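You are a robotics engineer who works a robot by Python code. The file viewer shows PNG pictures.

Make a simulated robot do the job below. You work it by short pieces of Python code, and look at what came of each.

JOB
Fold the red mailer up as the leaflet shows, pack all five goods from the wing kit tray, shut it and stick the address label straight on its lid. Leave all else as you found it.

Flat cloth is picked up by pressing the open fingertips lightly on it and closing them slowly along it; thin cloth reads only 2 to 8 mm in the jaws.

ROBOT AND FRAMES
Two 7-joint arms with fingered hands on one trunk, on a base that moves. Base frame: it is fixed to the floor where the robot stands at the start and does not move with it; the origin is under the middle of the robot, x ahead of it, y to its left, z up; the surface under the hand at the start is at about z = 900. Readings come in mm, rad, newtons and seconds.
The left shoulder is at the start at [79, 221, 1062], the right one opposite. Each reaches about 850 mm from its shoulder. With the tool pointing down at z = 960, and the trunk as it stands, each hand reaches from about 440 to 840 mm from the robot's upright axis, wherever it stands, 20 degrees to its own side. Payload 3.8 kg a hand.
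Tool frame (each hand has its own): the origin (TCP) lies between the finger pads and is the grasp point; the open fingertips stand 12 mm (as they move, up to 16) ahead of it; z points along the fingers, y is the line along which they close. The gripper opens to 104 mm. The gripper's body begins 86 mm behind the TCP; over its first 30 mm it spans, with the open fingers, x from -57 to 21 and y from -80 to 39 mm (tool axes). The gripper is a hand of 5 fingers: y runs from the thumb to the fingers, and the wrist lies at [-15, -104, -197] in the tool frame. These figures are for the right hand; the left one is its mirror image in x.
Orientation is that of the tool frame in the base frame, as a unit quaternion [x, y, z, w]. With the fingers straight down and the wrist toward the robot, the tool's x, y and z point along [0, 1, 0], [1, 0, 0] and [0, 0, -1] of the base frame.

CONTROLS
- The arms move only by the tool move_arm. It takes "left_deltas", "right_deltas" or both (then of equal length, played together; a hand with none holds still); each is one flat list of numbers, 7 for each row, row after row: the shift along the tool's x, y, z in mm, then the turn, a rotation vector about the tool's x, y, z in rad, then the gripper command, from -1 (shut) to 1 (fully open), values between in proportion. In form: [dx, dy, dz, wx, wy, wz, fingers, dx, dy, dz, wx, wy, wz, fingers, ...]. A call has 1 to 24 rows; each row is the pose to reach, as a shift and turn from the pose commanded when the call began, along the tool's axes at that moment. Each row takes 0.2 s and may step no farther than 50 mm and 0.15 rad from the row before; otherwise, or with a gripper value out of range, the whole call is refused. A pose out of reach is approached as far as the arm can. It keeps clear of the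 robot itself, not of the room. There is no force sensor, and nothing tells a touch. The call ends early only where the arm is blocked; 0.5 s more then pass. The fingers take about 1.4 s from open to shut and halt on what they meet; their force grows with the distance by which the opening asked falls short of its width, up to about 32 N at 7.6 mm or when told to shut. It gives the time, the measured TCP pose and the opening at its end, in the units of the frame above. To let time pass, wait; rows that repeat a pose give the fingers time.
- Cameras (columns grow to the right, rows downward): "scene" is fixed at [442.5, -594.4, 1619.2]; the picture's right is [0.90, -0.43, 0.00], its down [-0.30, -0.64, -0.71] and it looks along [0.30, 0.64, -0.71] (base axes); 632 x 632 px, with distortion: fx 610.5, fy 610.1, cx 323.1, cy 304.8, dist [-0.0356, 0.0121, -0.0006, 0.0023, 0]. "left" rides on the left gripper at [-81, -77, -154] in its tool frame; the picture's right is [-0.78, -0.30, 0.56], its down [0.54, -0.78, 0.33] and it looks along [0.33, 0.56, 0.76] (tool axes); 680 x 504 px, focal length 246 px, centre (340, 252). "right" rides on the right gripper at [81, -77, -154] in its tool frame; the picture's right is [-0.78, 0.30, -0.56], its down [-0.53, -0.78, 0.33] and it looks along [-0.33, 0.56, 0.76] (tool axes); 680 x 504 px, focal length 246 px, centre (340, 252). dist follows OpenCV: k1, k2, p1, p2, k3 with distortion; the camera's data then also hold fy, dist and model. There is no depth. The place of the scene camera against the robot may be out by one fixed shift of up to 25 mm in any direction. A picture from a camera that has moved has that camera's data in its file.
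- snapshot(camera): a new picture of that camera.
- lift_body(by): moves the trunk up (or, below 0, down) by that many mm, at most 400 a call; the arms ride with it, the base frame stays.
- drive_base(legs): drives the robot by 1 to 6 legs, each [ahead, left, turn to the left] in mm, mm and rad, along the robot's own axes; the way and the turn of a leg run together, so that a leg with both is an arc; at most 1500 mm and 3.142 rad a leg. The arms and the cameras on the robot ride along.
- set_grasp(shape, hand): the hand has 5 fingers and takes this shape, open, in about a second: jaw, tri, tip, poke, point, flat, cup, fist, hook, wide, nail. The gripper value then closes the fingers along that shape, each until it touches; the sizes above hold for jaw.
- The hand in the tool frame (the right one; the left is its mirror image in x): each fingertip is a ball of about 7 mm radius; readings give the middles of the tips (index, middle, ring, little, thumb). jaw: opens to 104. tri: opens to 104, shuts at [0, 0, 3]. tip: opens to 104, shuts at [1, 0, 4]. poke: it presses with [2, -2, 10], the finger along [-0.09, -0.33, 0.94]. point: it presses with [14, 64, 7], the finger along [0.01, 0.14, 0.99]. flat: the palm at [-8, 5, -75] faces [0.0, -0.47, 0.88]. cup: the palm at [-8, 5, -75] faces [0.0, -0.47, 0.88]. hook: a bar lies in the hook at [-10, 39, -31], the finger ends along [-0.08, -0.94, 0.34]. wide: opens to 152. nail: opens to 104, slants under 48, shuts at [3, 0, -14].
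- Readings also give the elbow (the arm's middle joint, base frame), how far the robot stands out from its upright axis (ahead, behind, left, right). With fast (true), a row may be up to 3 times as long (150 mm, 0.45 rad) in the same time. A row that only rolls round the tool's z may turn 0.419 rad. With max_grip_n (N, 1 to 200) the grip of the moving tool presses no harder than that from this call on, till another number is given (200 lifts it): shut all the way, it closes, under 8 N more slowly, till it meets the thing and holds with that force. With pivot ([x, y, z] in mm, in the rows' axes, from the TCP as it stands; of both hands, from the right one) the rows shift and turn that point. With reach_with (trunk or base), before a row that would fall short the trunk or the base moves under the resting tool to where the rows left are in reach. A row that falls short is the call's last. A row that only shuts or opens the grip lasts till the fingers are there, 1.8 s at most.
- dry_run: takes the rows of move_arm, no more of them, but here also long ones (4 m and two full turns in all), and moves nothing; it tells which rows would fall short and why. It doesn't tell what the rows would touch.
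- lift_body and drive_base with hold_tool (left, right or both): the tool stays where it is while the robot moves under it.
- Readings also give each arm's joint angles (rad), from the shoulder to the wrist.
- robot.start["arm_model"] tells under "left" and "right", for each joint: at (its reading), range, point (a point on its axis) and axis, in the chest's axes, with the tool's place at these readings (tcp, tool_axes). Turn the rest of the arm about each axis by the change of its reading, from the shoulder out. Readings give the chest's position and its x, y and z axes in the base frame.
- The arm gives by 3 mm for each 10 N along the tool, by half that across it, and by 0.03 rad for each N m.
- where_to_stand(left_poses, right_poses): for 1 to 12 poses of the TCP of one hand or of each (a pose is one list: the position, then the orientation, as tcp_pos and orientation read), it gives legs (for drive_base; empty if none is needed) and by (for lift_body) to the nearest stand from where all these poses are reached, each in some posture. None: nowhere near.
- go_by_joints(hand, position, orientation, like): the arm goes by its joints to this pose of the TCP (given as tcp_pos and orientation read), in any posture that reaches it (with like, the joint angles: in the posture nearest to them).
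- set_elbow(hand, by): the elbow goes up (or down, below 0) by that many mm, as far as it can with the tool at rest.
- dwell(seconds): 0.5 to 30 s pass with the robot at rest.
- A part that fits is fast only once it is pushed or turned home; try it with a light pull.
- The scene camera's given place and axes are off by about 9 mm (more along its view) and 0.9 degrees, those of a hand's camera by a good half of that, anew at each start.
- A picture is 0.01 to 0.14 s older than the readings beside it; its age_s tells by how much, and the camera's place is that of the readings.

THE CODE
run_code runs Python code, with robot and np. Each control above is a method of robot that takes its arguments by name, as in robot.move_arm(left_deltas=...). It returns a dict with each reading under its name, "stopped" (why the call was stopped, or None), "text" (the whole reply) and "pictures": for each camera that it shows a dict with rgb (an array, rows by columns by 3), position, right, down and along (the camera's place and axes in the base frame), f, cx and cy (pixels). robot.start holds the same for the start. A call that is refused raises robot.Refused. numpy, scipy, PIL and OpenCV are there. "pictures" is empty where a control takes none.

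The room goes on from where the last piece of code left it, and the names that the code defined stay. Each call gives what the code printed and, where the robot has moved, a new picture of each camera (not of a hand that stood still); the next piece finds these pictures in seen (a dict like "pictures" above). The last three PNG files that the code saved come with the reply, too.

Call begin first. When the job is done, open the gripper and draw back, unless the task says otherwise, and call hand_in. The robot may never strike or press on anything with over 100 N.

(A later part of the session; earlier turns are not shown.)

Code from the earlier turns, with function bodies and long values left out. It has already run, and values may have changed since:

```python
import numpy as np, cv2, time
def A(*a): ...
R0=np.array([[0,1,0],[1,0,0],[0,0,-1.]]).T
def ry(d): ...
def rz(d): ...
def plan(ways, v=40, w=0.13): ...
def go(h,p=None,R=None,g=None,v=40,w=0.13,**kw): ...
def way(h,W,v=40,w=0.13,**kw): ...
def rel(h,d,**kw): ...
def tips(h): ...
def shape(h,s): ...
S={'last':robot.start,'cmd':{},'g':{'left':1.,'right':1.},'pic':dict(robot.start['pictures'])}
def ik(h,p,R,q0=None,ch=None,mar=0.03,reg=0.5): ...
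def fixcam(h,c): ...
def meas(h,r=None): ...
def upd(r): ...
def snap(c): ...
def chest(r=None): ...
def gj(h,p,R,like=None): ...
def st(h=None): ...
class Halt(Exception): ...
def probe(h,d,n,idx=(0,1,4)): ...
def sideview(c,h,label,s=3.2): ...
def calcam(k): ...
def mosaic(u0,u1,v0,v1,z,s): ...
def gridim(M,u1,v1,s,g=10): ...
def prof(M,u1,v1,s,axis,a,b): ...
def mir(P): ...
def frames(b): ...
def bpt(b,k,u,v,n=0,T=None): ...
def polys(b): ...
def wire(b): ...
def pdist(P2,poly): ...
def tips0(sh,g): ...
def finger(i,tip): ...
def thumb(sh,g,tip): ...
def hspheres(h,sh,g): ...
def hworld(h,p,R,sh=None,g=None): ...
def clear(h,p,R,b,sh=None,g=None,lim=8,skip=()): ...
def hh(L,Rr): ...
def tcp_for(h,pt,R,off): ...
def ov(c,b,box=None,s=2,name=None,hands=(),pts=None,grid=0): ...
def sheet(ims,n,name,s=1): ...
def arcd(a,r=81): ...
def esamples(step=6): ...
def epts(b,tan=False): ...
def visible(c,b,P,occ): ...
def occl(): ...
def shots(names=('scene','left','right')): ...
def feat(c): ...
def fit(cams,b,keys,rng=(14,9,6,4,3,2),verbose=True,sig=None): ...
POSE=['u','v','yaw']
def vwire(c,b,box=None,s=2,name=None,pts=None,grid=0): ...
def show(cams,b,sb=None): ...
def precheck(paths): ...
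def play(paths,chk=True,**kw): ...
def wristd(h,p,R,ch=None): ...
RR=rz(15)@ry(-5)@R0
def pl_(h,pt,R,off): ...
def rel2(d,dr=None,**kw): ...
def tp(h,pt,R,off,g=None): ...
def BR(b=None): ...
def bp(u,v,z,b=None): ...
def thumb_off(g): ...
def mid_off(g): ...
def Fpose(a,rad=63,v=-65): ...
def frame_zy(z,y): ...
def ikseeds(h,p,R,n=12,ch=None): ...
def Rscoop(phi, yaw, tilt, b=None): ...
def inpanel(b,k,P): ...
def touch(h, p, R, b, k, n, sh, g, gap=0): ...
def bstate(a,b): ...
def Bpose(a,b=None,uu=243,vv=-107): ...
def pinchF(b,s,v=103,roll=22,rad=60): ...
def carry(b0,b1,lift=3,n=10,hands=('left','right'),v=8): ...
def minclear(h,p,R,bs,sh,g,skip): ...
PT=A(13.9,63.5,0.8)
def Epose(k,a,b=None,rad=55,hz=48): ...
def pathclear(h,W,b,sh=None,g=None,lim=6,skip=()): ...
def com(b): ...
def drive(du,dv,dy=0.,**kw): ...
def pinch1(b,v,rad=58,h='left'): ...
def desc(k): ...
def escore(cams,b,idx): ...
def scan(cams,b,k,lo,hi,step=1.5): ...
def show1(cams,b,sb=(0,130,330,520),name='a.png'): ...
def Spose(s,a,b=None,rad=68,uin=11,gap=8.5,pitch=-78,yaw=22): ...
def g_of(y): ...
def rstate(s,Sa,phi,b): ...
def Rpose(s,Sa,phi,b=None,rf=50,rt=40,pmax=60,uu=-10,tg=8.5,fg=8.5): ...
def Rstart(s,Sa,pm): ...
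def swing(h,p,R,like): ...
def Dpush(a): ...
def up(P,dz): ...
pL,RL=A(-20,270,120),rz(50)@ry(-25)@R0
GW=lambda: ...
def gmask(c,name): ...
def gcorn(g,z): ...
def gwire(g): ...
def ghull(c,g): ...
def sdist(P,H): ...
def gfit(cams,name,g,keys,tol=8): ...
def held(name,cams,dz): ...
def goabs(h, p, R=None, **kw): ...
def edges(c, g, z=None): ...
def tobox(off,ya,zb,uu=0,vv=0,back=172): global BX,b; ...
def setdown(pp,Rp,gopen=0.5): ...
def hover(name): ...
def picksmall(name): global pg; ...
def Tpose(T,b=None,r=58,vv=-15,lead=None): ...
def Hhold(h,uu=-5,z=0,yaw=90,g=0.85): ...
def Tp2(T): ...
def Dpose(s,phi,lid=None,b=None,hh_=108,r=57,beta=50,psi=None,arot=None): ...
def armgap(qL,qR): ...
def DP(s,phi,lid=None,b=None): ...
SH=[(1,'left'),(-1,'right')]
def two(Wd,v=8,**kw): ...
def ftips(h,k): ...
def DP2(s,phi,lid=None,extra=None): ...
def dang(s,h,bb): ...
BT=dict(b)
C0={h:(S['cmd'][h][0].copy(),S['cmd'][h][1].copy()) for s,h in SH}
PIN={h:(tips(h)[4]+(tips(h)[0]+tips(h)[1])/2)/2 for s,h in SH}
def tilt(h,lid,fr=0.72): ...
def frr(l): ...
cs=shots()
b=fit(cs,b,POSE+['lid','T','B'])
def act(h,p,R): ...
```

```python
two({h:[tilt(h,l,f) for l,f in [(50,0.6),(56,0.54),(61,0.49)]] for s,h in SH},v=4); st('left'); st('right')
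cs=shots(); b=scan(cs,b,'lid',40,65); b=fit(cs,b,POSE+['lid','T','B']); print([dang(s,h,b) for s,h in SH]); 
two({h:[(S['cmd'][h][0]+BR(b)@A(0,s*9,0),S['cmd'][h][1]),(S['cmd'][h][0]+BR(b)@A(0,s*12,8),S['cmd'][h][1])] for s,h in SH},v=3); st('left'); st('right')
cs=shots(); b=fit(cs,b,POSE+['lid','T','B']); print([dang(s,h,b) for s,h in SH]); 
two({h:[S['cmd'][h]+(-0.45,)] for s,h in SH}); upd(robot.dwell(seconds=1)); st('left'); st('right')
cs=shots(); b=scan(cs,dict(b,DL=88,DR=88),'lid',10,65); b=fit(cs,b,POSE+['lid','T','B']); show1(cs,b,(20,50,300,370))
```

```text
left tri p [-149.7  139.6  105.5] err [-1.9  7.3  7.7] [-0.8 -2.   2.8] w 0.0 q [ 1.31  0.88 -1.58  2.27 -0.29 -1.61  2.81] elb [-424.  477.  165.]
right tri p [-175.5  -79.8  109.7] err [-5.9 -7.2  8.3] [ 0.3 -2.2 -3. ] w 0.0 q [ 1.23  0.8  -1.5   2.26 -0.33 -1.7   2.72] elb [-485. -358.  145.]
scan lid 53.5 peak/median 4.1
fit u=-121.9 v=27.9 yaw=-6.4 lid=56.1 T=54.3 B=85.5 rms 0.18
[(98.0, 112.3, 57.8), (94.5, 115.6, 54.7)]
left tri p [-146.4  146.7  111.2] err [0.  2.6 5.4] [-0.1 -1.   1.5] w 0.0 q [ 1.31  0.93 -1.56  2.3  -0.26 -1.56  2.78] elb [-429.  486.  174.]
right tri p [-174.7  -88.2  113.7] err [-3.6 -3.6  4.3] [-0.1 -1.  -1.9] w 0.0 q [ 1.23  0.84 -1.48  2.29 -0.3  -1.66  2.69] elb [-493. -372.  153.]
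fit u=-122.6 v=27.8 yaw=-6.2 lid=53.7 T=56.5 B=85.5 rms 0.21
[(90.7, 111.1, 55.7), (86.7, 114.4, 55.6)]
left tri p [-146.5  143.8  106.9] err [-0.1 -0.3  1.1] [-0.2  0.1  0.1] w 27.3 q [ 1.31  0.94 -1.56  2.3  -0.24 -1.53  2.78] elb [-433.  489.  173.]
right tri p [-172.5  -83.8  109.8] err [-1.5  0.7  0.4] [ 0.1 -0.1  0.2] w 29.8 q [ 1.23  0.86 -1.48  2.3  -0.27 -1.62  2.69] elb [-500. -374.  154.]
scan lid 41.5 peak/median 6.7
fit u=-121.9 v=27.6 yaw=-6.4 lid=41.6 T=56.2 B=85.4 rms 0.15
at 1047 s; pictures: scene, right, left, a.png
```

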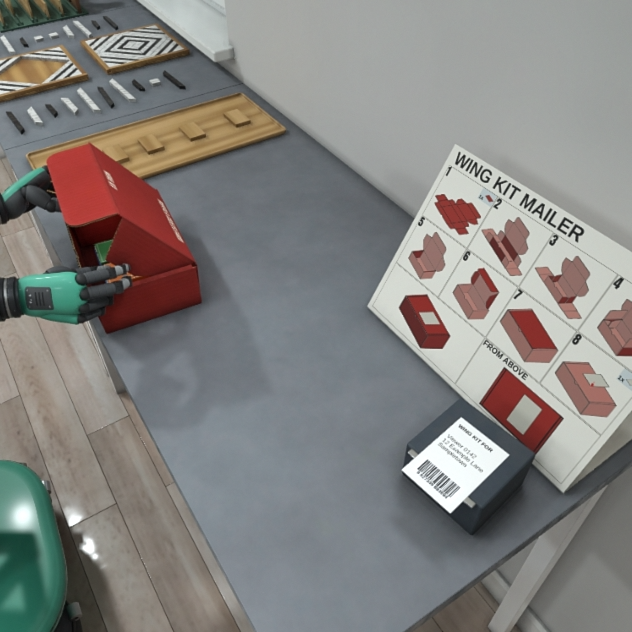

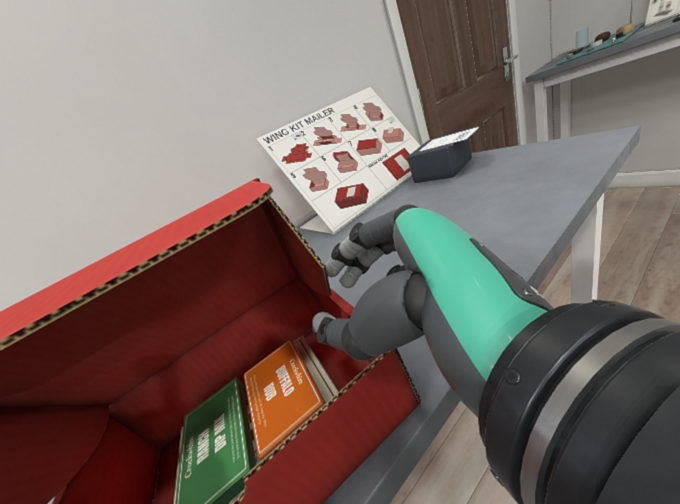

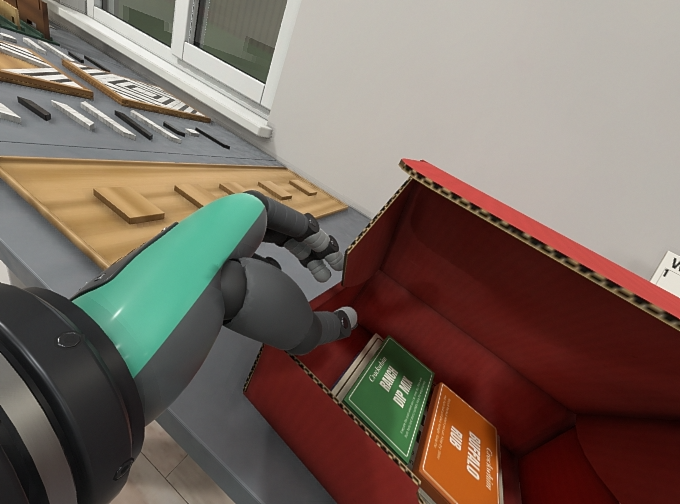

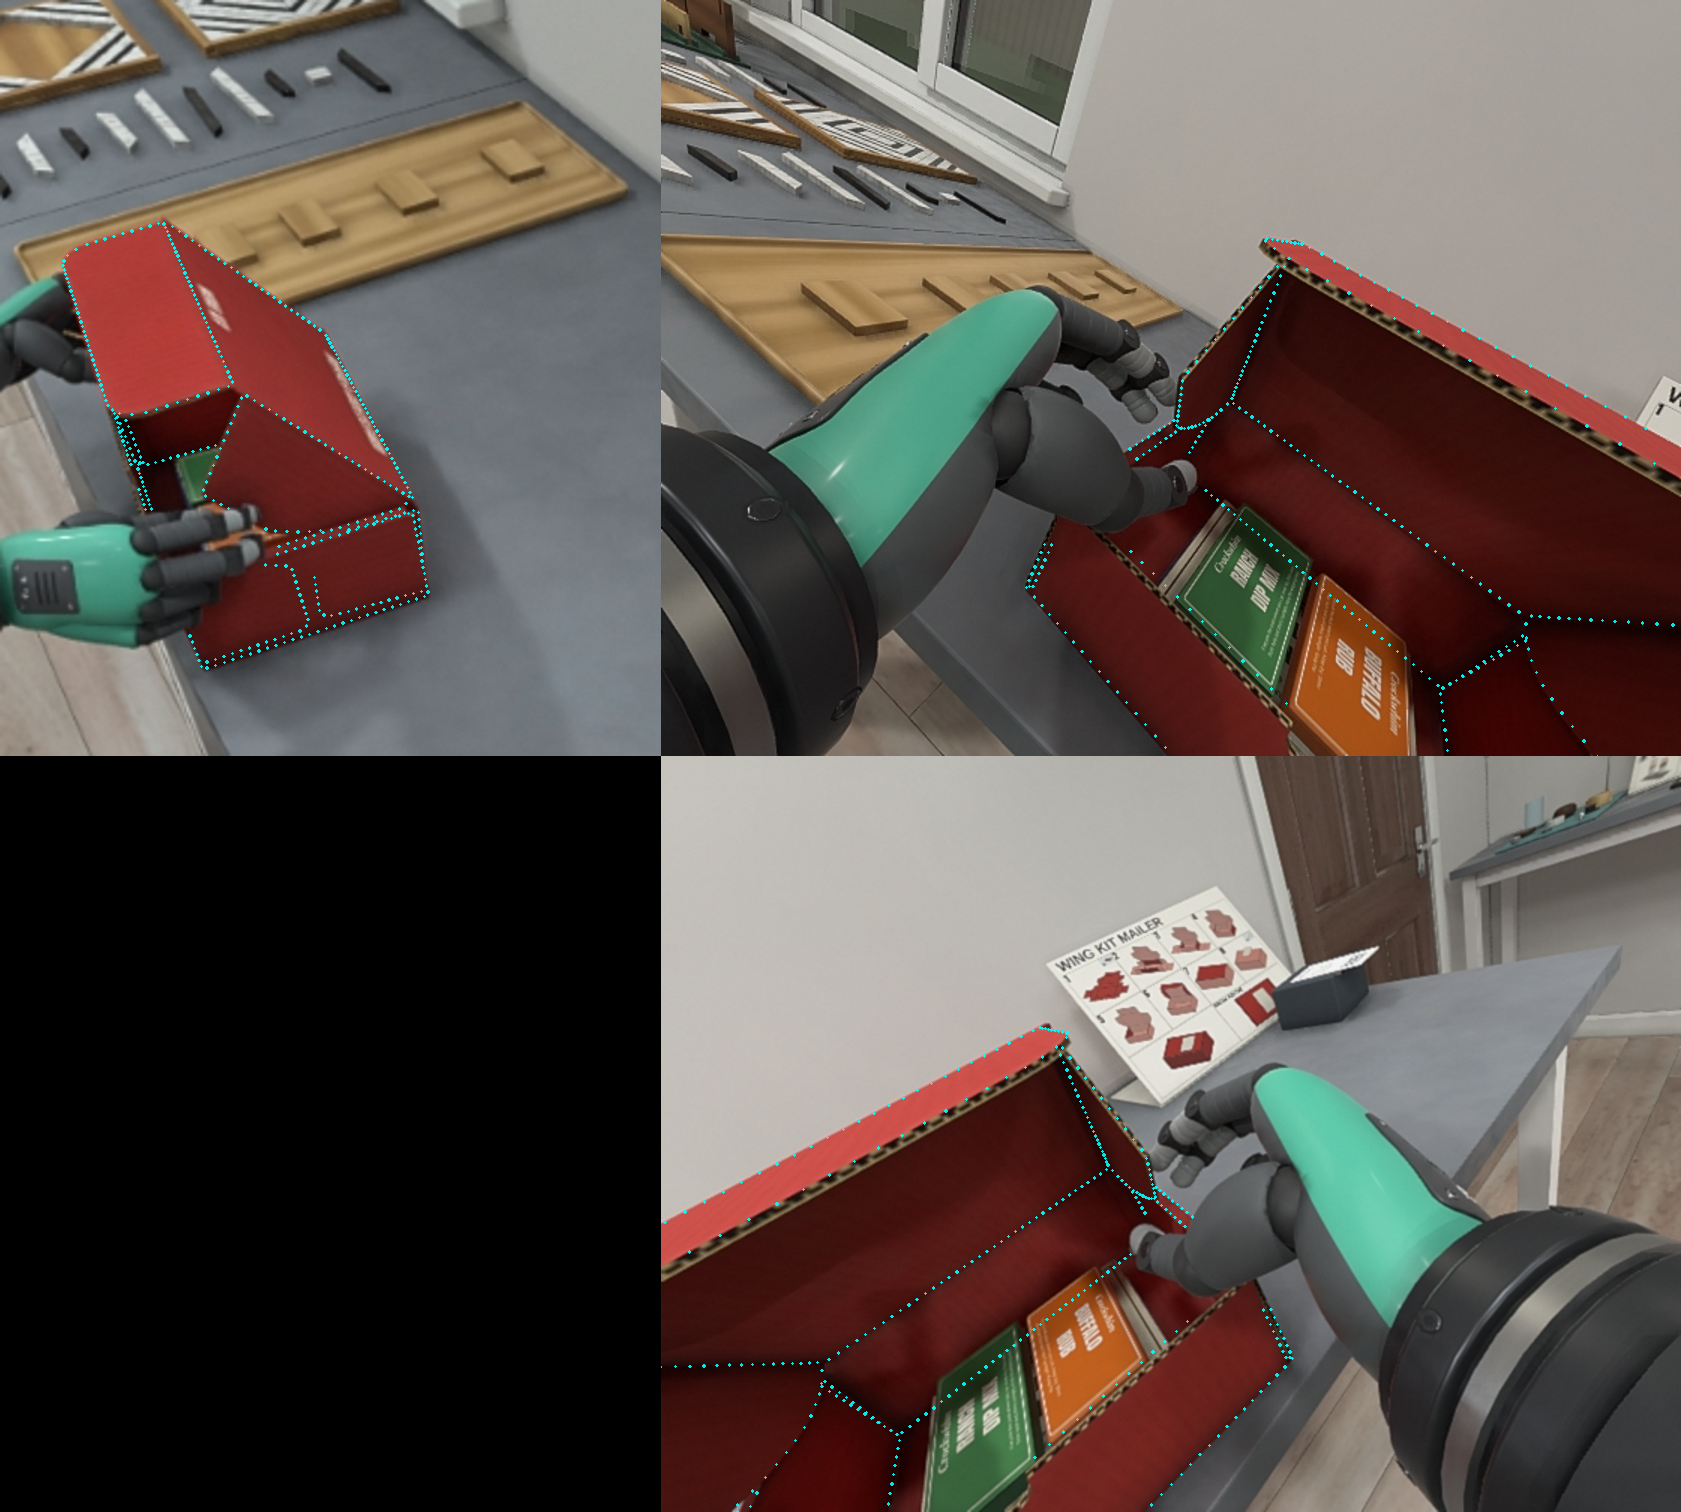

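```python
BX=dict(b)
Wo={}
for s,h in SH:
    p,R=S['cmd'][h]; Wo[h]=[(p+BR(b)@A(-25,s*4,8),R),(p+BR(b)@A(-55,s*40,20),R),(p+BR(b)@A(-55,s*110,45),R)]
    print(h,pathclear(h,Wo[h],b,'tri',-0.45,lim=14))
def stop_pose(vv=95,yaw=-88,pitch=15,gap=0.5):
    R=BR(BX)@rz(yaw)@ry(-pitch)@R0; p=tcp_for('left',bpt(BX,'B',81.2+22,vv,-9),R,PT)
    return touch('left',p,R,BX,'B',BR(BX)@A(-1,0,0),'point',1,gap),R
def Tpush(lid,T,r,vv=25,yaw=25,pitch=35,b=None):
    b=b or BX; R=BR(b)@rz(yaw)@ry(-pitch)@R0
    return tcp_for('right',bpt(dict(b,lid=lid,T=T),'T',321.5+r,vv,-8.5),R,PT),R
for lid in np.arange(55,75,2.):
    bb=dict(BX,lid=lid,T=98.5); q=(bpt(bb,'T',395.7,0,-1.5)-bp(0,0,0))@BR(); f=(bpt(bb,'T',321.5+50,0,-8.5)-bp(0,0,0))@BR(); print(lid,q.round(1),f.round(1))
print('F top',((bpt(BX,'F',-162.3,0,1.5)-bp(0,0,0))@BR()).round(1))
cp,cR=chest(); print(cp)
for du,dy in [(0,0),(50,0),(30,-12),(50,-15)]:
    ch=(cp+A(du,0,0),rz(dy)@cR); pl,Rl=stop_pose(); ql,e=ik('left',pl,Rl,np.array([1.6,0.9,-1.25,1.3,2.0,-1.4,-0.9]),ch=ch)
    print(du,dy,'L',wristd('left',pl,Rl,ch),ql.round(2),round(e,1),clear('left',pl,Rl,BX,'point',1,lim=10))
    for lid,T,r in [(41.6,56,57),(41.6,98,52),(67,98,50)]:
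        p,R=Tpush(lid,T,r); q_,e=ik('right',p,R,np.array([1.3,0.8,-0.8,2.0,0.8,-1.5,0.6]),ch=ch); print('    R',p.round(0),wristd('right',p,R,ch),q_.round(2),round(e,1),clear('right',p,R,dict(BX,lid=lid,T=T),'point',1,lim=12))
```

```text
left {'SL': ('rng2', 12.8, '0/11'), 'DL': ('idx3', 4.3, '0/11')}
right {'DR': ('idx3', 7.0, '0/11')}
55.0 [-74.5  -0.  122.2] [-68.   -0.  146.5]
57.0 [-75.7   0.  116.5] [-70.1   0.  141. ]
59.0 [-76.8   0.  110.8] [-72.   -0.  135.5]
61.0 [-77.7  -0.  105. ] [-73.7  -0.  129.9]
63.0 [-78.3  -0.   99.2] [-75.2  -0.  124.2]
65.0 [-78.8  -0.   93.4] [-76.6  -0.  118.5]
67.0 [-79.   -0.   87.6] [-77.7   0.  112.8]
69.0 [-79.1  -0.   81.8] [-78.6  -0.  107. ]
71.0 [-78.9  -0.   76. ] [-79.3  -0.  101.1]
73.0 [-78.5   0.   70.1] [-79.9   0.   95.3]
F top [-81.7   0.   83.6]
[-689.874   67.306  254.7  ]
0 0 L 666 [ 1.56  0.24 -1.23  0.19  2.14 -1.45 -1.69] 29.1 {'B': ('idx1', 0.7), 'lid': ('idx1', 8.0), 'eBL': ('idx1', 0.7), 'SL': ('th3', 1.2), 'PL': ('idx1', 9.8), 'IL': ('idx1', 9.5), 'DL': ('idx1', 9.9)}
    R [-229.   30.  180.] 281 [ 1.15  0.67 -0.95  2.4   0.35 -1.37  0.98] 0.0 {'T': ('idx3', 0.5)}
    R [-215.   28.  144.] 292 [ 1.07  0.7  -1.    2.36  0.25 -1.26  0.99] 0.0 {'T': ('idx3', 0.5)}
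    R [-242.   31.   77.] 277 [ 0.84  0.73 -1.05  2.42 -0.   -1.2   1.02] 0.0 {'T': ('idx3', 0.5)}
50 0 L 617 [ 1.48  0.38 -1.17  0.47  2.11 -1.49 -1.57] 0.0 {'B': ('idx1', 0.7), 'lid': ('idx1', 8.0), 'eBL': ('idx1', 0.7), 'SL': ('th3', 1.2), 'PL': ('idx1', 9.8), 'IL': ('idx1', 9.5), 'DL': ('idx1', 9.9)}
    R [-229.   30.  180.] 236 [ 1.15  0.6  -0.92  2.48  0.38 -1.55  0.97] 18.8 {'T': ('idx3', 0.5)}
    R [-215.   28.  144.] 246 [ 0.98  0.65 -0.94  2.48  0.23 -1.41  0.95] 11.4 {'T': ('idx3', 0.5)}
    R [-242.   31.   77.] 234 [ 0.59  0.57 -0.93  2.48 -0.12 -1.3   0.83] 23.9 {'T': ('idx3', 0.5)}
30 -12 L 594 [ 1.38  0.78 -1.14  0.8   2.17 -1.41 -1.47] 0.0 {'B': ('idx1', 0.7), 'lid': ('idx1', 8.0), 'eBL': ('idx1', 0.7), 'SL': ('th3', 1.2), 'PL': ('idx1', 9.8), 'IL': ('idx1', 9.5), 'DL': ('idx1', 9.9)}
    R [-229.   30.  180.] 297 [ 1.28  0.5  -1.11  2.35  0.38 -1.31  1.  ] 0.0 {'T': ('idx3', 0.5)}
    R [-215.   28.  144.] 308 [ 1.13  0.5  -1.11  2.31  0.26 -1.23  0.94] 0.0 {'T': ('idx3', 0.5)}
    R [-242.   31.   77.] 292 [ 0.88  0.54 -1.16  2.36  0.02 -1.16  0.93] 0.0 {'T': ('idx3', 0.5)}
50 -15 L 565 [ 1.29  0.98 -1.11  1.06  2.21 -1.32 -1.4 ] 0.0 {'B': ('idx1', 0.7), 'lid': ('idx1', 8.0), 'eBL': ('idx1', 0.7), 'SL': ('th3', 1.2), 'PL': ('idx1', 9.8), 'IL': ('idx1', 9.5), 'DL': ('idx1', 9.9)}
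    R [-229.   30.  180.] 288 [ 1.23  0.44 -1.09  2.38  0.36 -1.35  0.96] 0.0 {'T': ('idx3', 0.5)}
    R [-215.   28.  144.] 299 [ 1.13  0.46 -1.13  2.34  0.26 -1.25  0.94] 0.0 {'T': ('idx3', 0.5)}
    R [-242.   31.   77.] 284 [ 0.88  0.51 -1.2   2.39  0.01 -1.17  0.93] 0.0 {'T': ('idx3', 0.5)}
at 1047 s; pictures: none, as the robot has not moved
```

```python
two(Wo,v=15)
RL=BR()@rz(-60)@ry(-20)@R0; RR=BR()@rz(25)@ry(-35)@R0
two({'left':[(A(-150,400,200),RL)],'right':[(A(-230,-150,230),RR)]},v=35)
drive(45,5,-14); shape('left','point'); shape('right','point'); st('left'); st('right')
cs=shots(); b=fit(cs,b,POSE+['lid','T','B','F']); show1(cs,b,(20,50,300,370))
```

```text
DRY RUN: ['left hand would fall short: row 6, 7, 8, 9, 10, 11 (row 6: joint 4 at its end (1 is at the shoulder); short by 9.0 mm and 0.0 rad; the last pose is in reach with the trunk moved by 50.0 mm; with reach_with the robot looks for a place from which the rows are in reach)', 'right hand would fall short: row 6, 7, 8, 9, 10, 11 (row 6: joint 4 at its end (1 is at the shoulder); short by 12.0 mm and 0.0 rad; the last pose is in reach with the trunk moved by 50.0 mm; with reach_with the robot looks for a place from which the rows are in reach)']
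Traceback (most recent call last):
  File "code187", line 1, in <module>
    two(Wo,v=15)
    ~~~^^^^^^^^^
  File "code179", line 2, in two
    def two(Wd,v=8,**kw): return play(plan(Wd,v,0.1),**kw)
                                 ~~~~^^^^^^^^^^^^^^^^^^^^^
Halt
at 1047 s; pictures: scene
```

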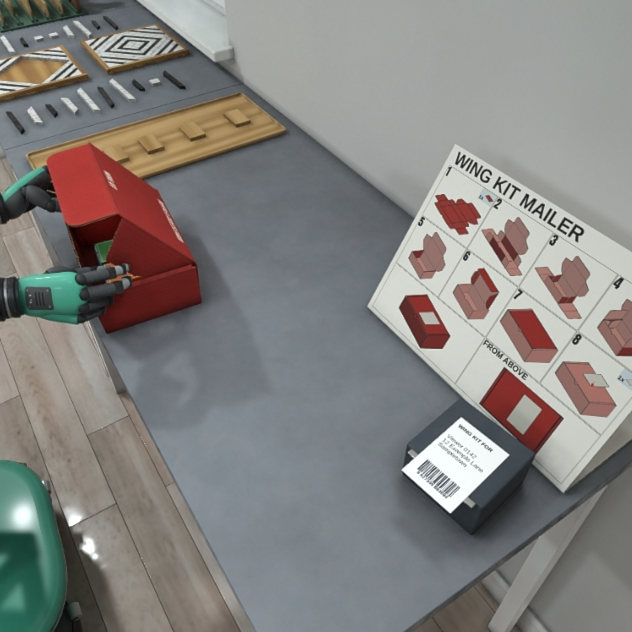

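```python
Wo={}
for s,h in SH:
    p,R=S['cmd'][h]; R2=BR(b)@rz(s*-1*12)@BR(b).T@R
    Wo[h]=[(p+BR(b)@A(-20,s*3,4),R),(p+BR(b)@A(-22,s*30,5),R),(p+BR(b)@A(-5,s*80,8),R2),(p+BR(b)@A(20,s*130,40),R2)]
    print(h,pathclear(h,Wo[h],b,'tri',-0.45,lim=16),[wristd(h,*w) for w in Wo[h]])
print(precheck(plan(Wo,15,0.1)))
```

```text
left {'F': ('rng2', 13.1, '0/13'), 'eFL': ('rng2', 14.5, '0/13'), 'SL': ('rng2', 10.3, '0/13'), 'PL': ('rng2', 11.4, '0/13'), 'DL': ('idx3', 3.7, '0/13'), 'IL': ('th3', 12.8, '3/13')} [291, 282, 297, 322]
right {'DR': ('idx3', 6.5, '0/13'), 'PR': ('th3', 15.6, '2/13'), 'IR': ('th3', 15.6, '2/13'), 'SR': ('th3', 15.7, '3/13')} [294, 282, 285, 304]
[]
at 1047 s; pictures: scene
```

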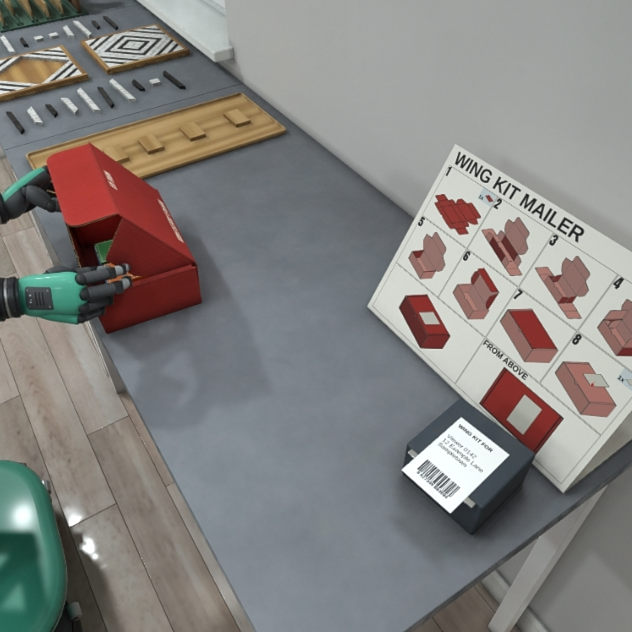

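```python
two(Wo,v=12); st('left'); st('right')
RL=BR()@rz(-50)@ry(-15)@R0; RR=BR()@rz(25)@ry(-30)@R0
Wd={'left':[(A(-130,420,190),RL)],'right':[(A(-170,-230,200),RR)]}
print([pathclear(h,Wd[h],b,'tri',-0.45,lim=30) for h in Wd])
two(Wd,v=30); st('left'); st('right')
```

```text
left tri p [-112.8  272.8  147.1] err [-0.7  1.6  1.3] [-0.1 -0.   0.3] w 27.3 q [ 1.35  1.49 -1.43  2.27 -0.12 -0.74  2.78] elb [-554.  569.  234.]
right tri p [-168.  -213.3  151. ] err [-2.5  2.6  1.6] [ 0.  -0.1 -0.2] w 29.8 q [ 1.28  1.47 -1.36  2.34 -0.11 -0.86  2.73] elb [-638. -446.  228.]
[{}, {}]
left tri p [-129.2  419.9  190.6] err [ 0.8 -0.1  0.6] [ 0.1 -0.3  0.1] w 27.3 q [ 1.41  1.32 -0.87  1.38  2.09 -1.33 -0.84] elb [-510.  552.  237.]
right tri p [-172.1 -228.7  201.4] err [-2.1  1.3  1.4] [ 0.2 -0.1  0.1] w 29.8 q [ 1.52  1.47 -1.16  2.1   1.32 -0.65  0.37] elb [-633. -448.  250.]
at 1056 s; pictures: scene, right, left
```

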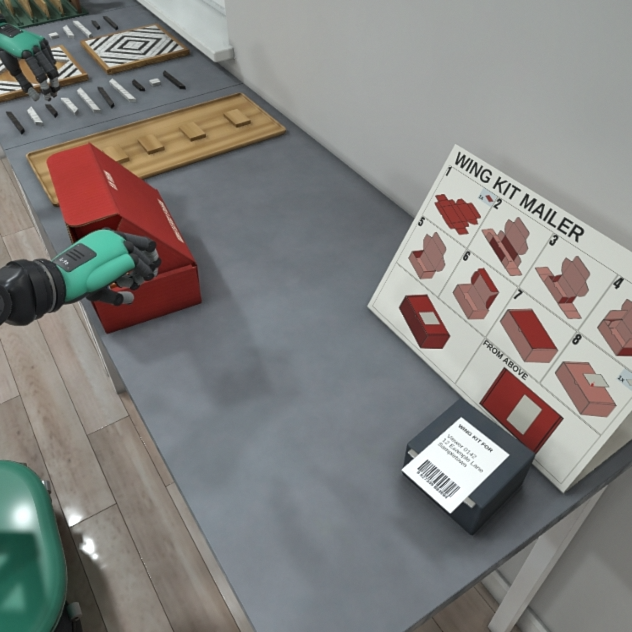

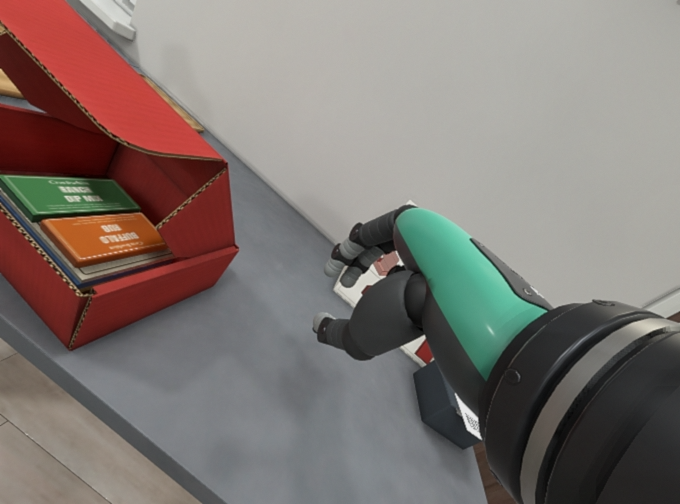

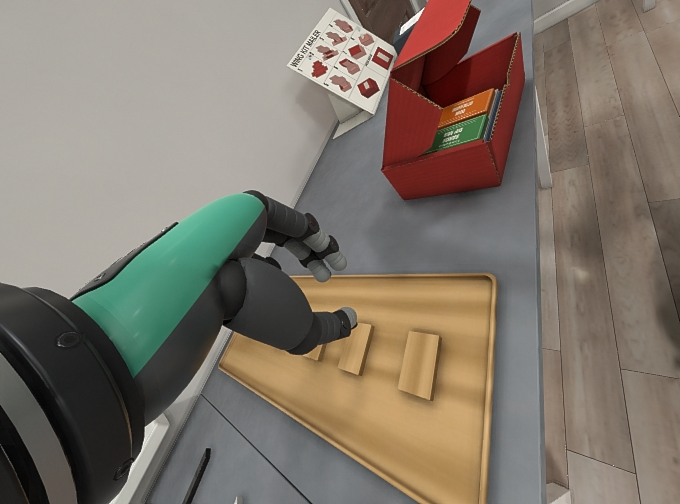

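```python
cs0_=shots(); b=fit(cs0_,b,POSE+['lid','T','B','F'])
drive(45,5,-14); shape('left','point'); shape('right','point'); st('left'); st('right')
p,R=Tpush(41.6,56,57)
go('right',p+A(-20,-90,70),R,v=35); st('right')
cs=shots(); b=fit(cs+cs0_,b,POSE+['lid','T','B','F']); BX=dict(b); show1(cs,b,(20,50,300,370))
print('F top',((bpt(BX,'F',-162.3,0,1.5)-bp(0,0,0))@BR()).round(1),'hinge',((bpt(BX,'lid',162.3,0,0)-bp(0,0,0))@BR()).round(1))
```

```text
fit u=-122.1 v=25.2 yaw=-6.6 lid=41.9 T=55.9 B=85.2 F=85.3 rms 0.22
chest [-645.   60.  253.] hd -18.9
left point p [-15.8 265.7 191.3] err [ 1.7 -1.2  0.5] [ 0.  -0.1  0.1] w 0.0 q [ 1.41  1.32 -0.87  1.38  2.09 -1.33 -0.84] elb [-353.  487.  241.]
right point p [-213.3 -351.4  201.3] err [-0.3  1.6  1. ] [-0.  -0.2  0.1] w 95.7 q [ 1.52  1.47 -1.15  2.1   1.32 -0.65  0.37] elb [-714. -452.  250.]
right point p [-253.5  -60.3  251.1] err [-4.2  0.   0.8] [-0.1 -0.2 -0.1] w 95.7 q [ 1.68  0.9  -1.12  2.46  0.85 -1.11  1.06] elb [-557. -430.  255.]
fit u=-122.1 v=26.1 yaw=-6.5 lid=41.9 T=55.8 B=85.2 F=85.3 rms 0.21
F top [-86.3  -0.   83.5] hinge [88.1 -0.  83.3]
at 1063 s; pictures: scene, right, left, a.png
```

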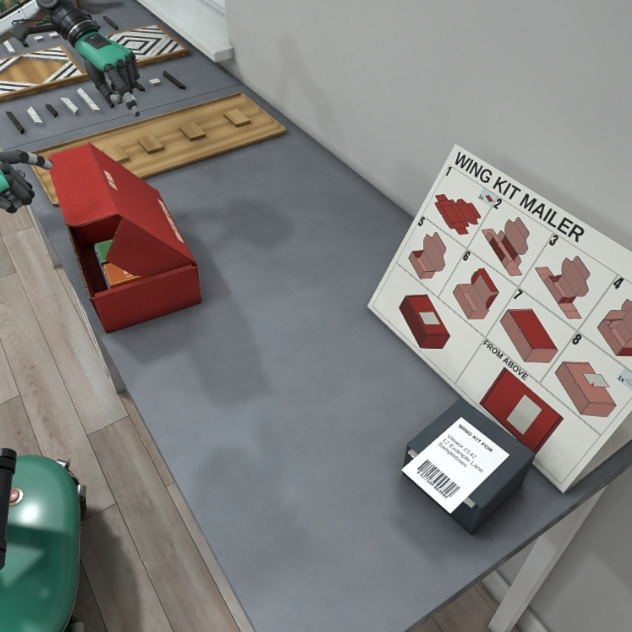

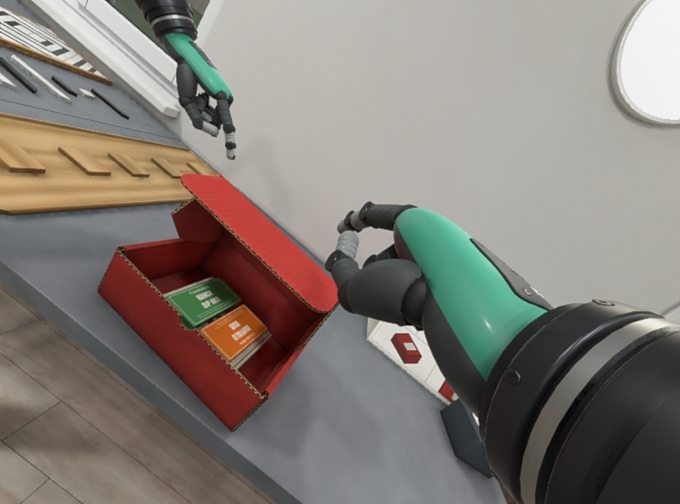

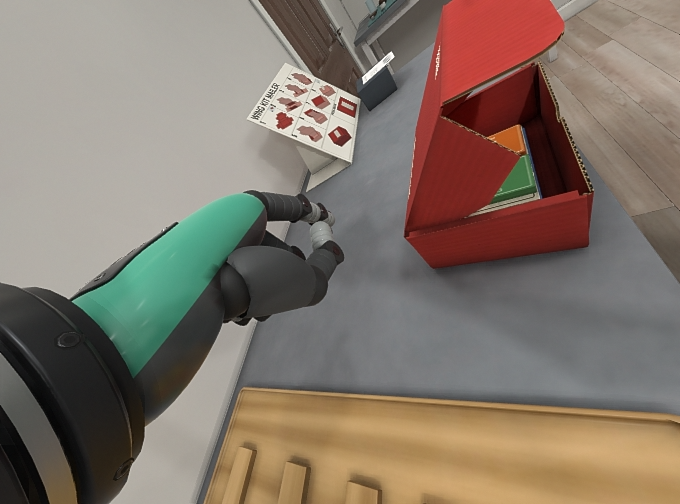

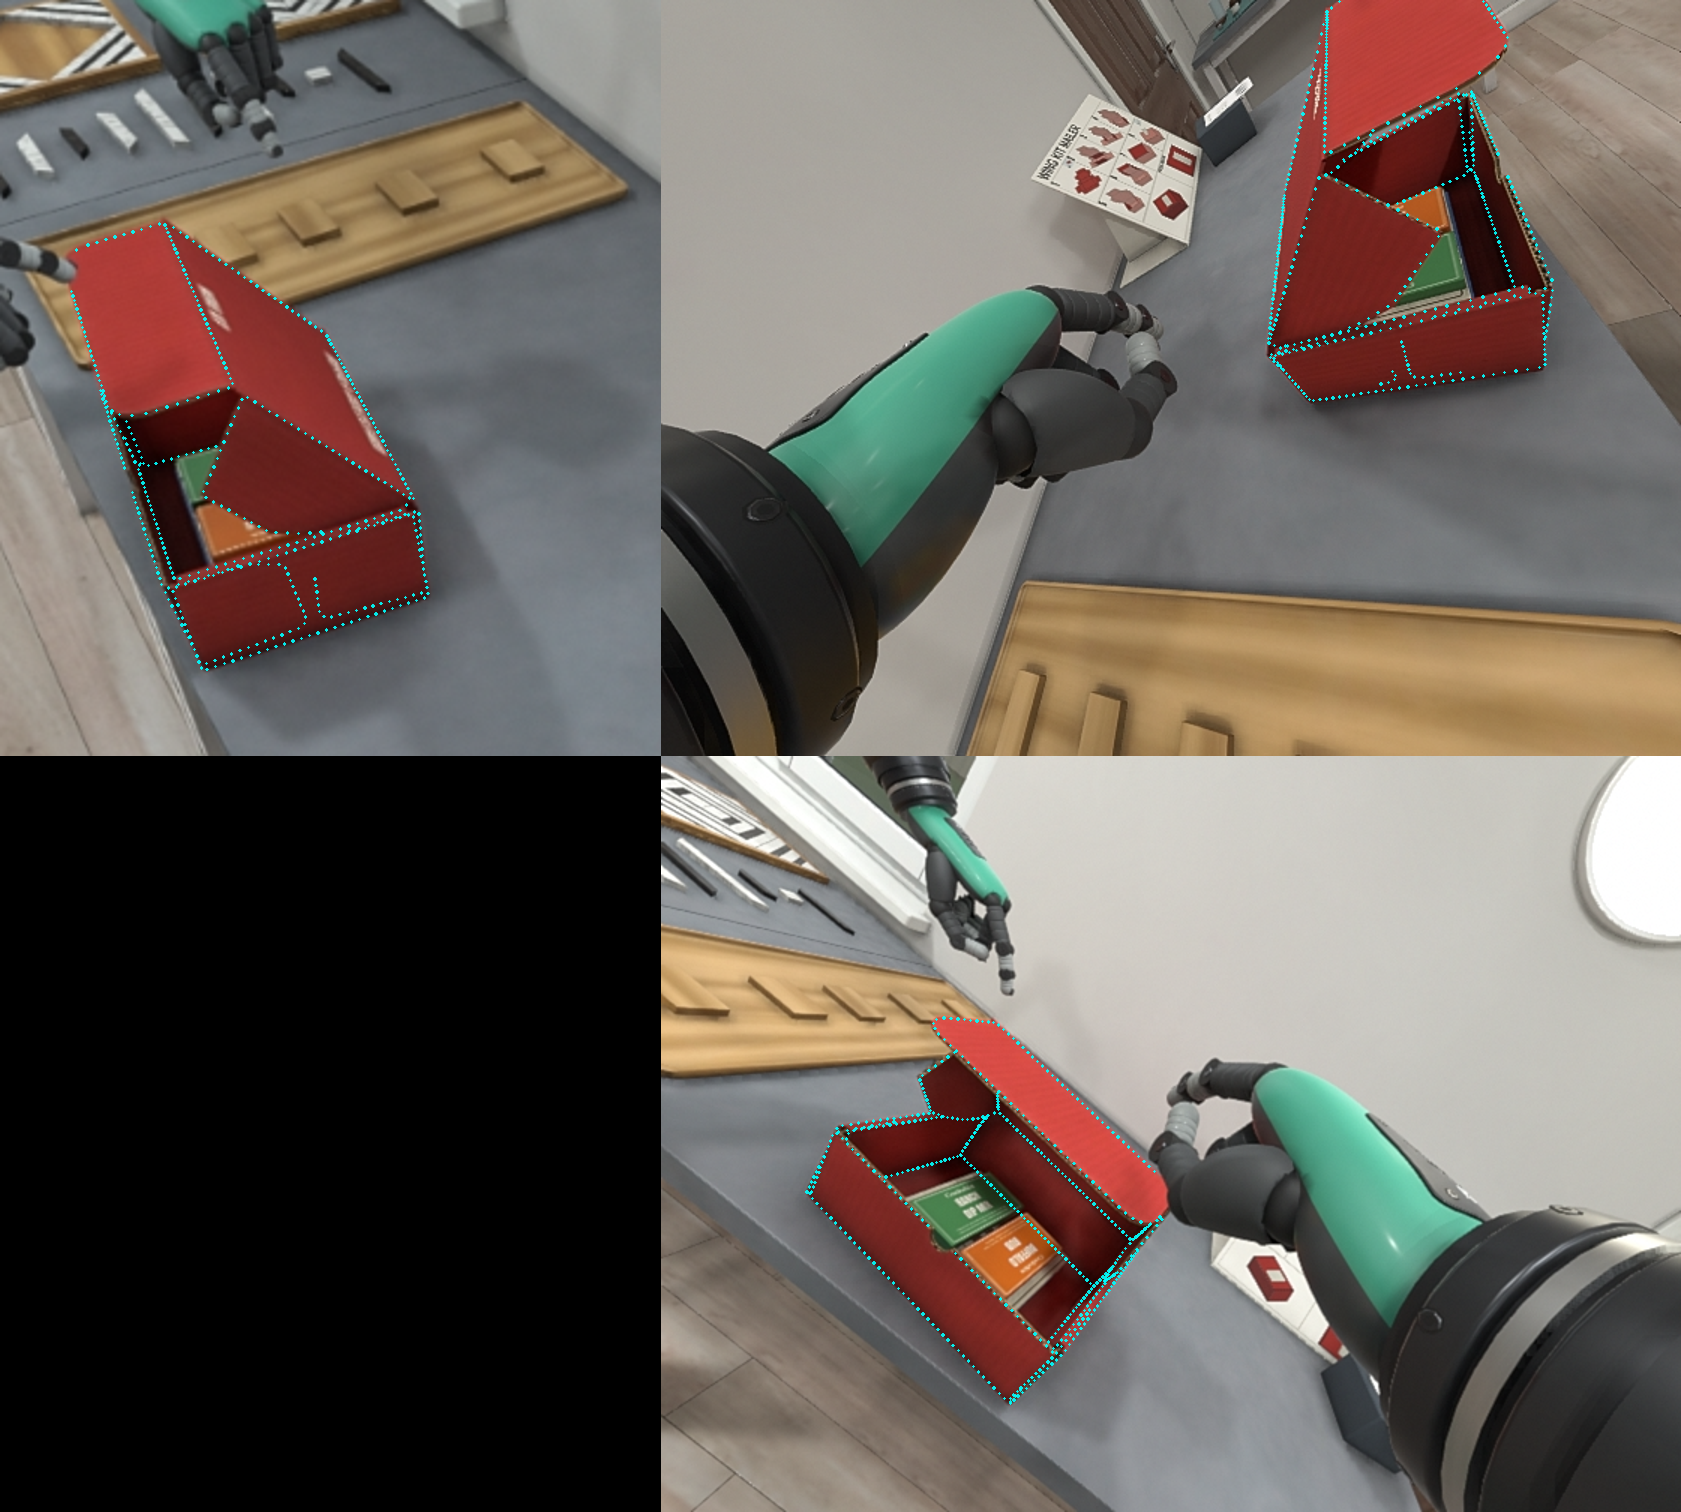

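```python
pl,Rl=stop_pose(vv=92,yaw=-90,pitch=15,gap=0.5)
Wl=[(pl+BR()@A(25,30,110),Rl),(pl+BR()@A(14,0,0),Rl),(pl+BR()@A(4,0,0),Rl)]
print(pathclear('left',Wl,BX,'point',1,lim=12),S['g'])
way('left',Wl,v=22); go('left',pl,v=3); st('left')
L0=BX['lid']; p,R=Tpush(L0,56,54)
way('right',[(p+A(0,0,40),R),(p+A(0,0,8),R)],v=22)
way('right',[Tpush(L0,t,np.interp(t,[56,100],[54,49])) for t in [56,64,72,80,88,96,102]],v=4); st('right'); st('left')
cs=shots(); b=scan(cs,b,'lid',30,60); b=scan(cs,b,'T',60,110); b=fit(cs,b,POSE+['lid','T','B']); show1(cs,b,(20,50,300,370))
def tipT():
    T_=frames(b)['T']; return ((tips('right')[0]-T_[1])@T_[0]-A(321.5,0,0)).round(1)
print(tipT())
```

```text
{'B': ('th3', 4.1, '16/17'), 'lid': ('idx1', 9.5, '16/17'), 'eBL': ('th3', 4.1, '16/17'), 'SL': ('th3', 4.8, '16/17'), 'DL': ('idx1', 11.1, '16/17')} {'left': 1.0, 'right': 1.0}
left point p [  4.4 164.9   8.6] err [ 0.4 -1.4  0.6] [-0.3 -0.1  0.2] w 0.0 q [ 1.25  0.86 -0.94  0.95  2.07 -1.44 -1.42] elb [-285.  388.  172.]
right point p [-212.9   27.7  145.9] err [-2.2  1.3  2.7] [ 0.  -0.5  0.3] w 0.2 q [ 1.51  0.56 -1.42  2.33  0.31 -1.17  1.26] elb [-476. -368.  203.]
left point p [  4.2 165.3   8.9] err [ 0.2 -1.1  0.9] [-0.3  0.   0.1] w 0.0 q [ 1.25  0.86 -0.94  0.94  2.07 -1.44 -1.42] elb [-285.  388.  172.]
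scan lid 40.5 peak/median 1.6
scan T 93.0 peak/median 3.7
fit u=-121.4 v=26.4 yaw=-6.7 lid=40.9 T=92.7 B=85.2 rms 0.18
[53.5 25.2 -5.3]
at 1072 s; pictures: scene, right, left, a.png
```

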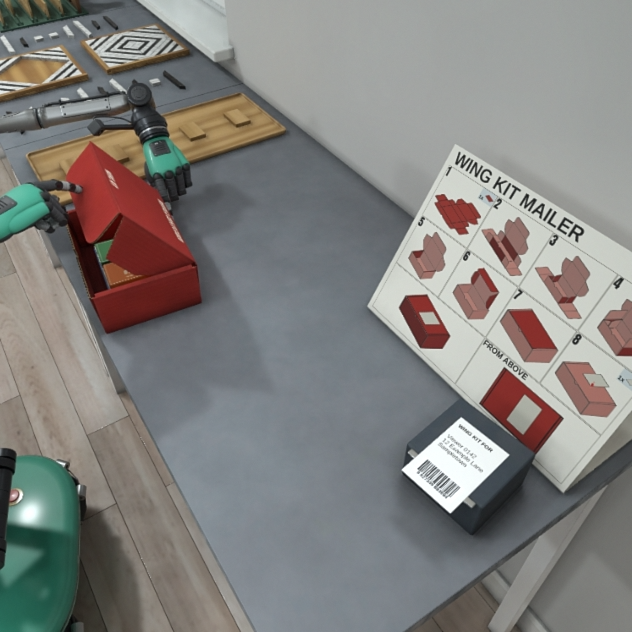

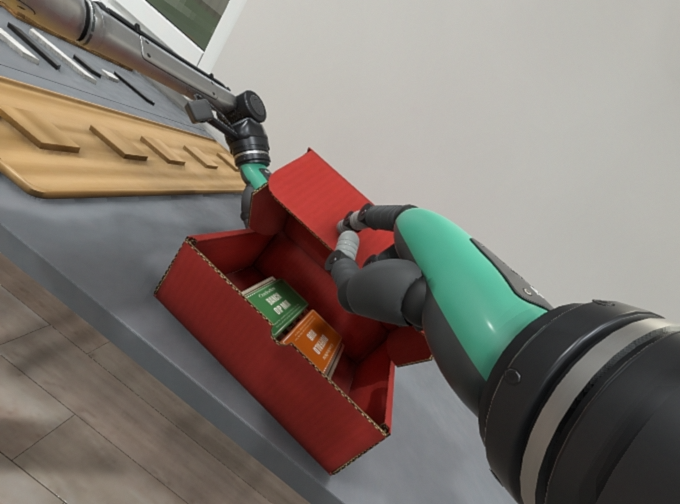

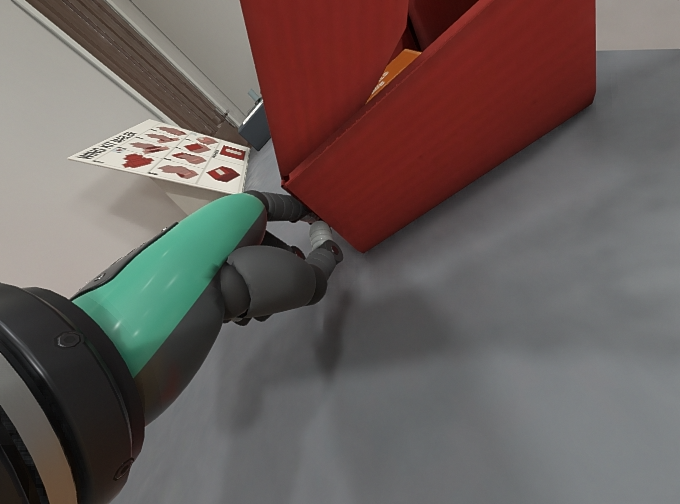

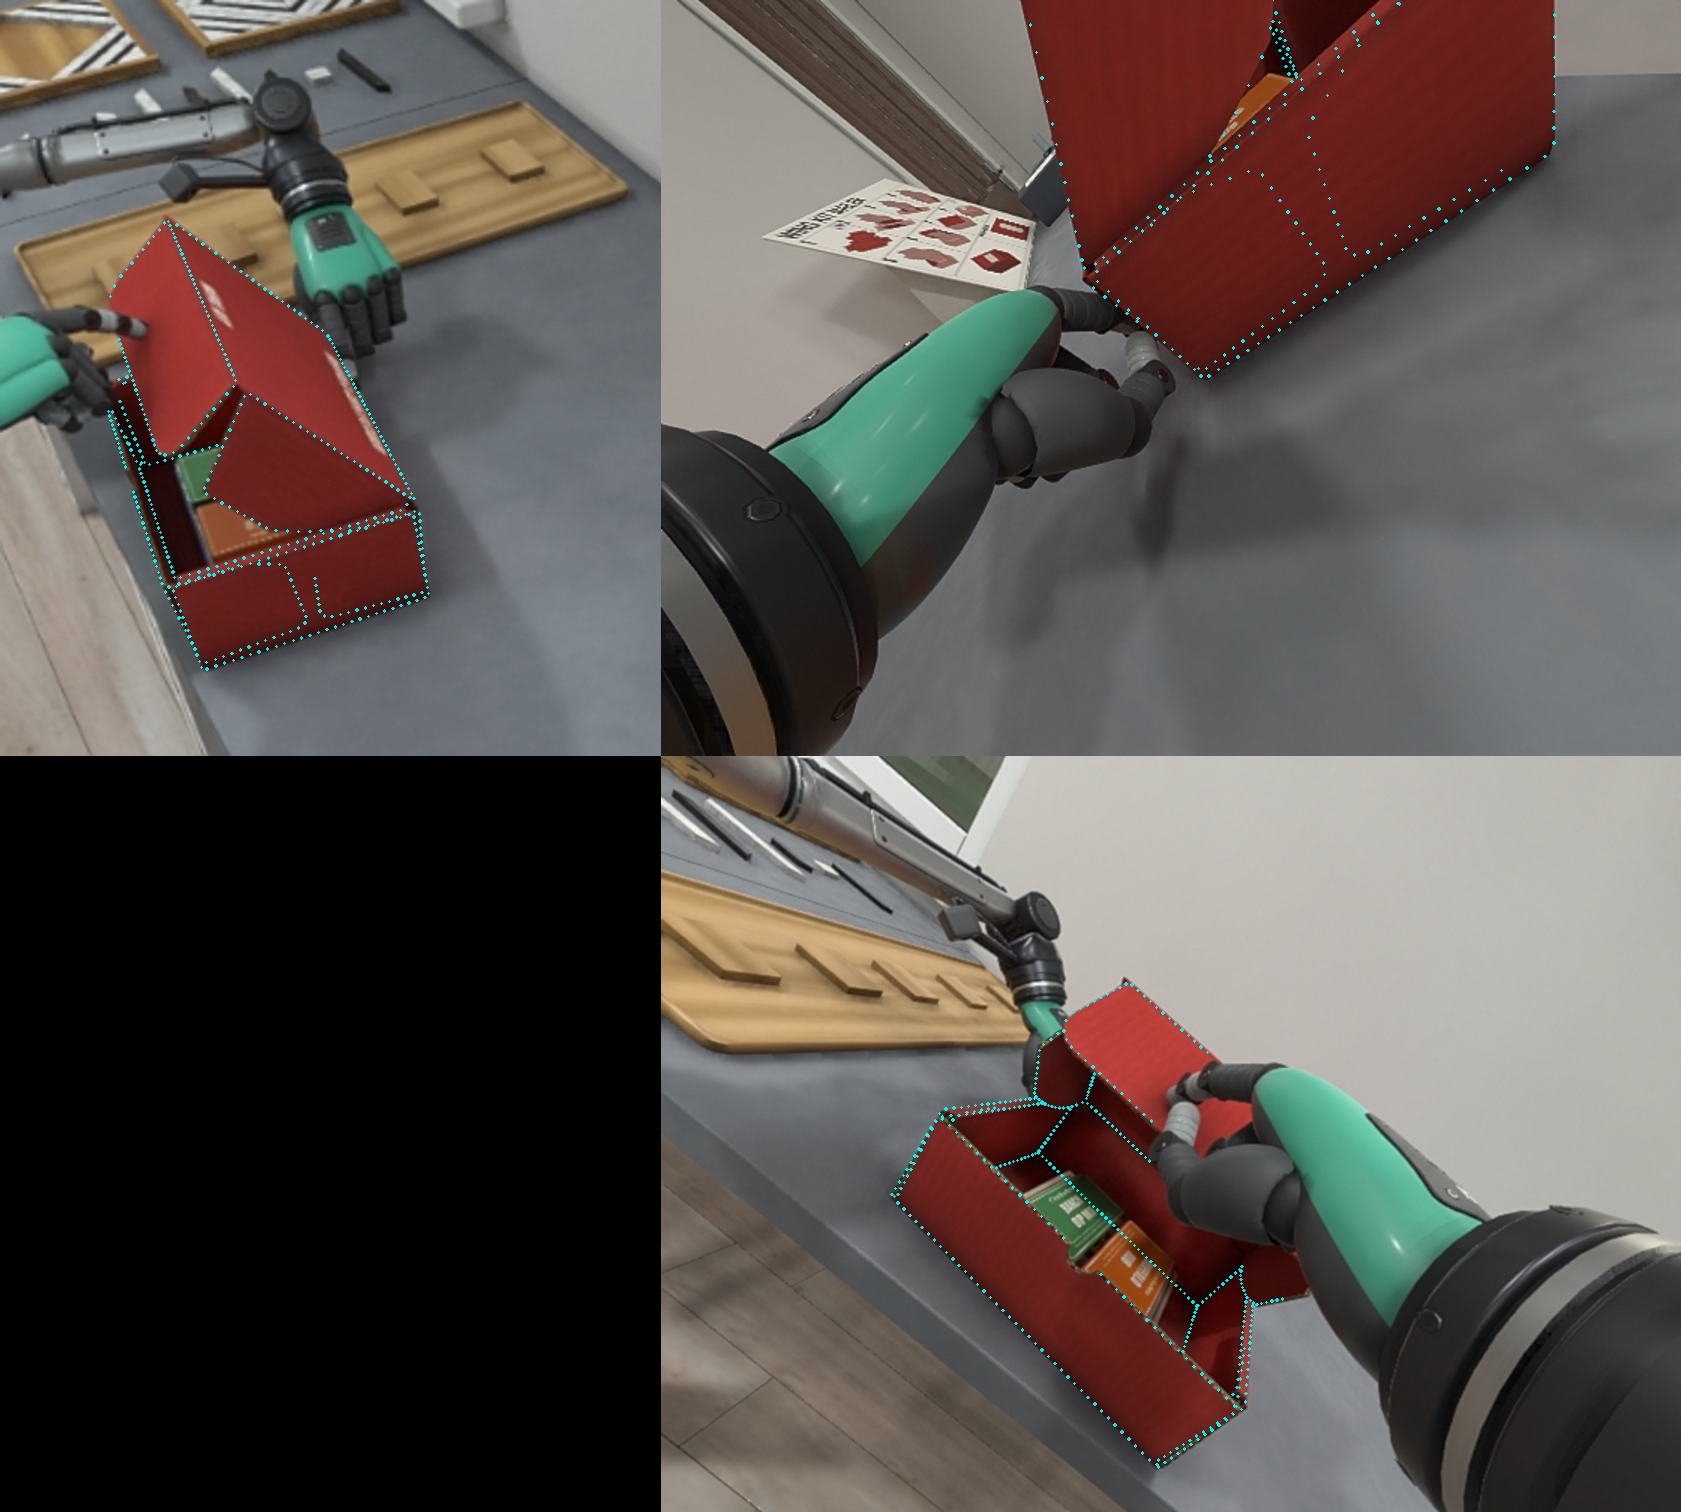

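```python
way('right',[Tpush(L0,t,np.interp(t,[56,100],[54,50])) for t in [92,80,68,56,48]],v=8)
way('right',[Tpush(L0,48,45)]+[Tpush(L0,t,np.interp(t,[56,104],[45,41])) for t in [56,64,72,80,88,96,104]],v=5)
cs=shots(); b=fit(cs,b,POSE+['lid','T']); print(tipT())
way('right',[Tpush(l,np.interp(l,[L0,50],[104,107]),41) for l in [45,48,52,56,60,64]],v=4); st('right'); st('left')
cs=shots(); b=scan(cs,b,'lid',40,70); b=scan(cs,b,'T',75,110); b=fit(cs,b,POSE+['lid','T','B']); show1(cs,b,(20,50,300,370)); print(tipT())
def Ttip(): return ((bpt(b,'T',395.7,0,-1.5)-bp(0,0,0,b))@BR(b)).round(1),((bpt(b,'F',-162.3,0,1.5)-bp(0,0,0,b))@BR(b)).round(1)
print(Ttip())
```

```text
fit u=-120.8 v=27.2 yaw=-6.7 lid=41.3 T=92.4 rms 0.17
[44.8 24.7 -5.6]
right point p [-233.4   29.6   93.1] err [-2.5  0.9  1.7] [ 0.1 -0.5  0.2] w 95.9 q [ 1.41  0.58 -1.53  2.38  0.11 -1.17  1.33] elb [-487. -372.  173.]
left point p [  4.  165.    8.7] err [ 0.  -1.4  0.7] [-0.2  0.   0.2] w 0.0 q [ 1.25  0.86 -0.94  0.95  2.07 -1.44 -1.42] elb [-285.  389.  169.]
scan lid 61.0 peak/median 1.3
scan T 100.5 peak/median 1.6
fit u=-120.5 v=27.8 yaw=-6.8 lid=59.3 T=101.1 B=85.6 rms 0.20
[54.4 22.3 -8.5]
(array([-74.4,  -0. , 107.7]), array([-86.3,   0. ,  83.5]))
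at 1082 s; pictures: scene, right, a.png
```

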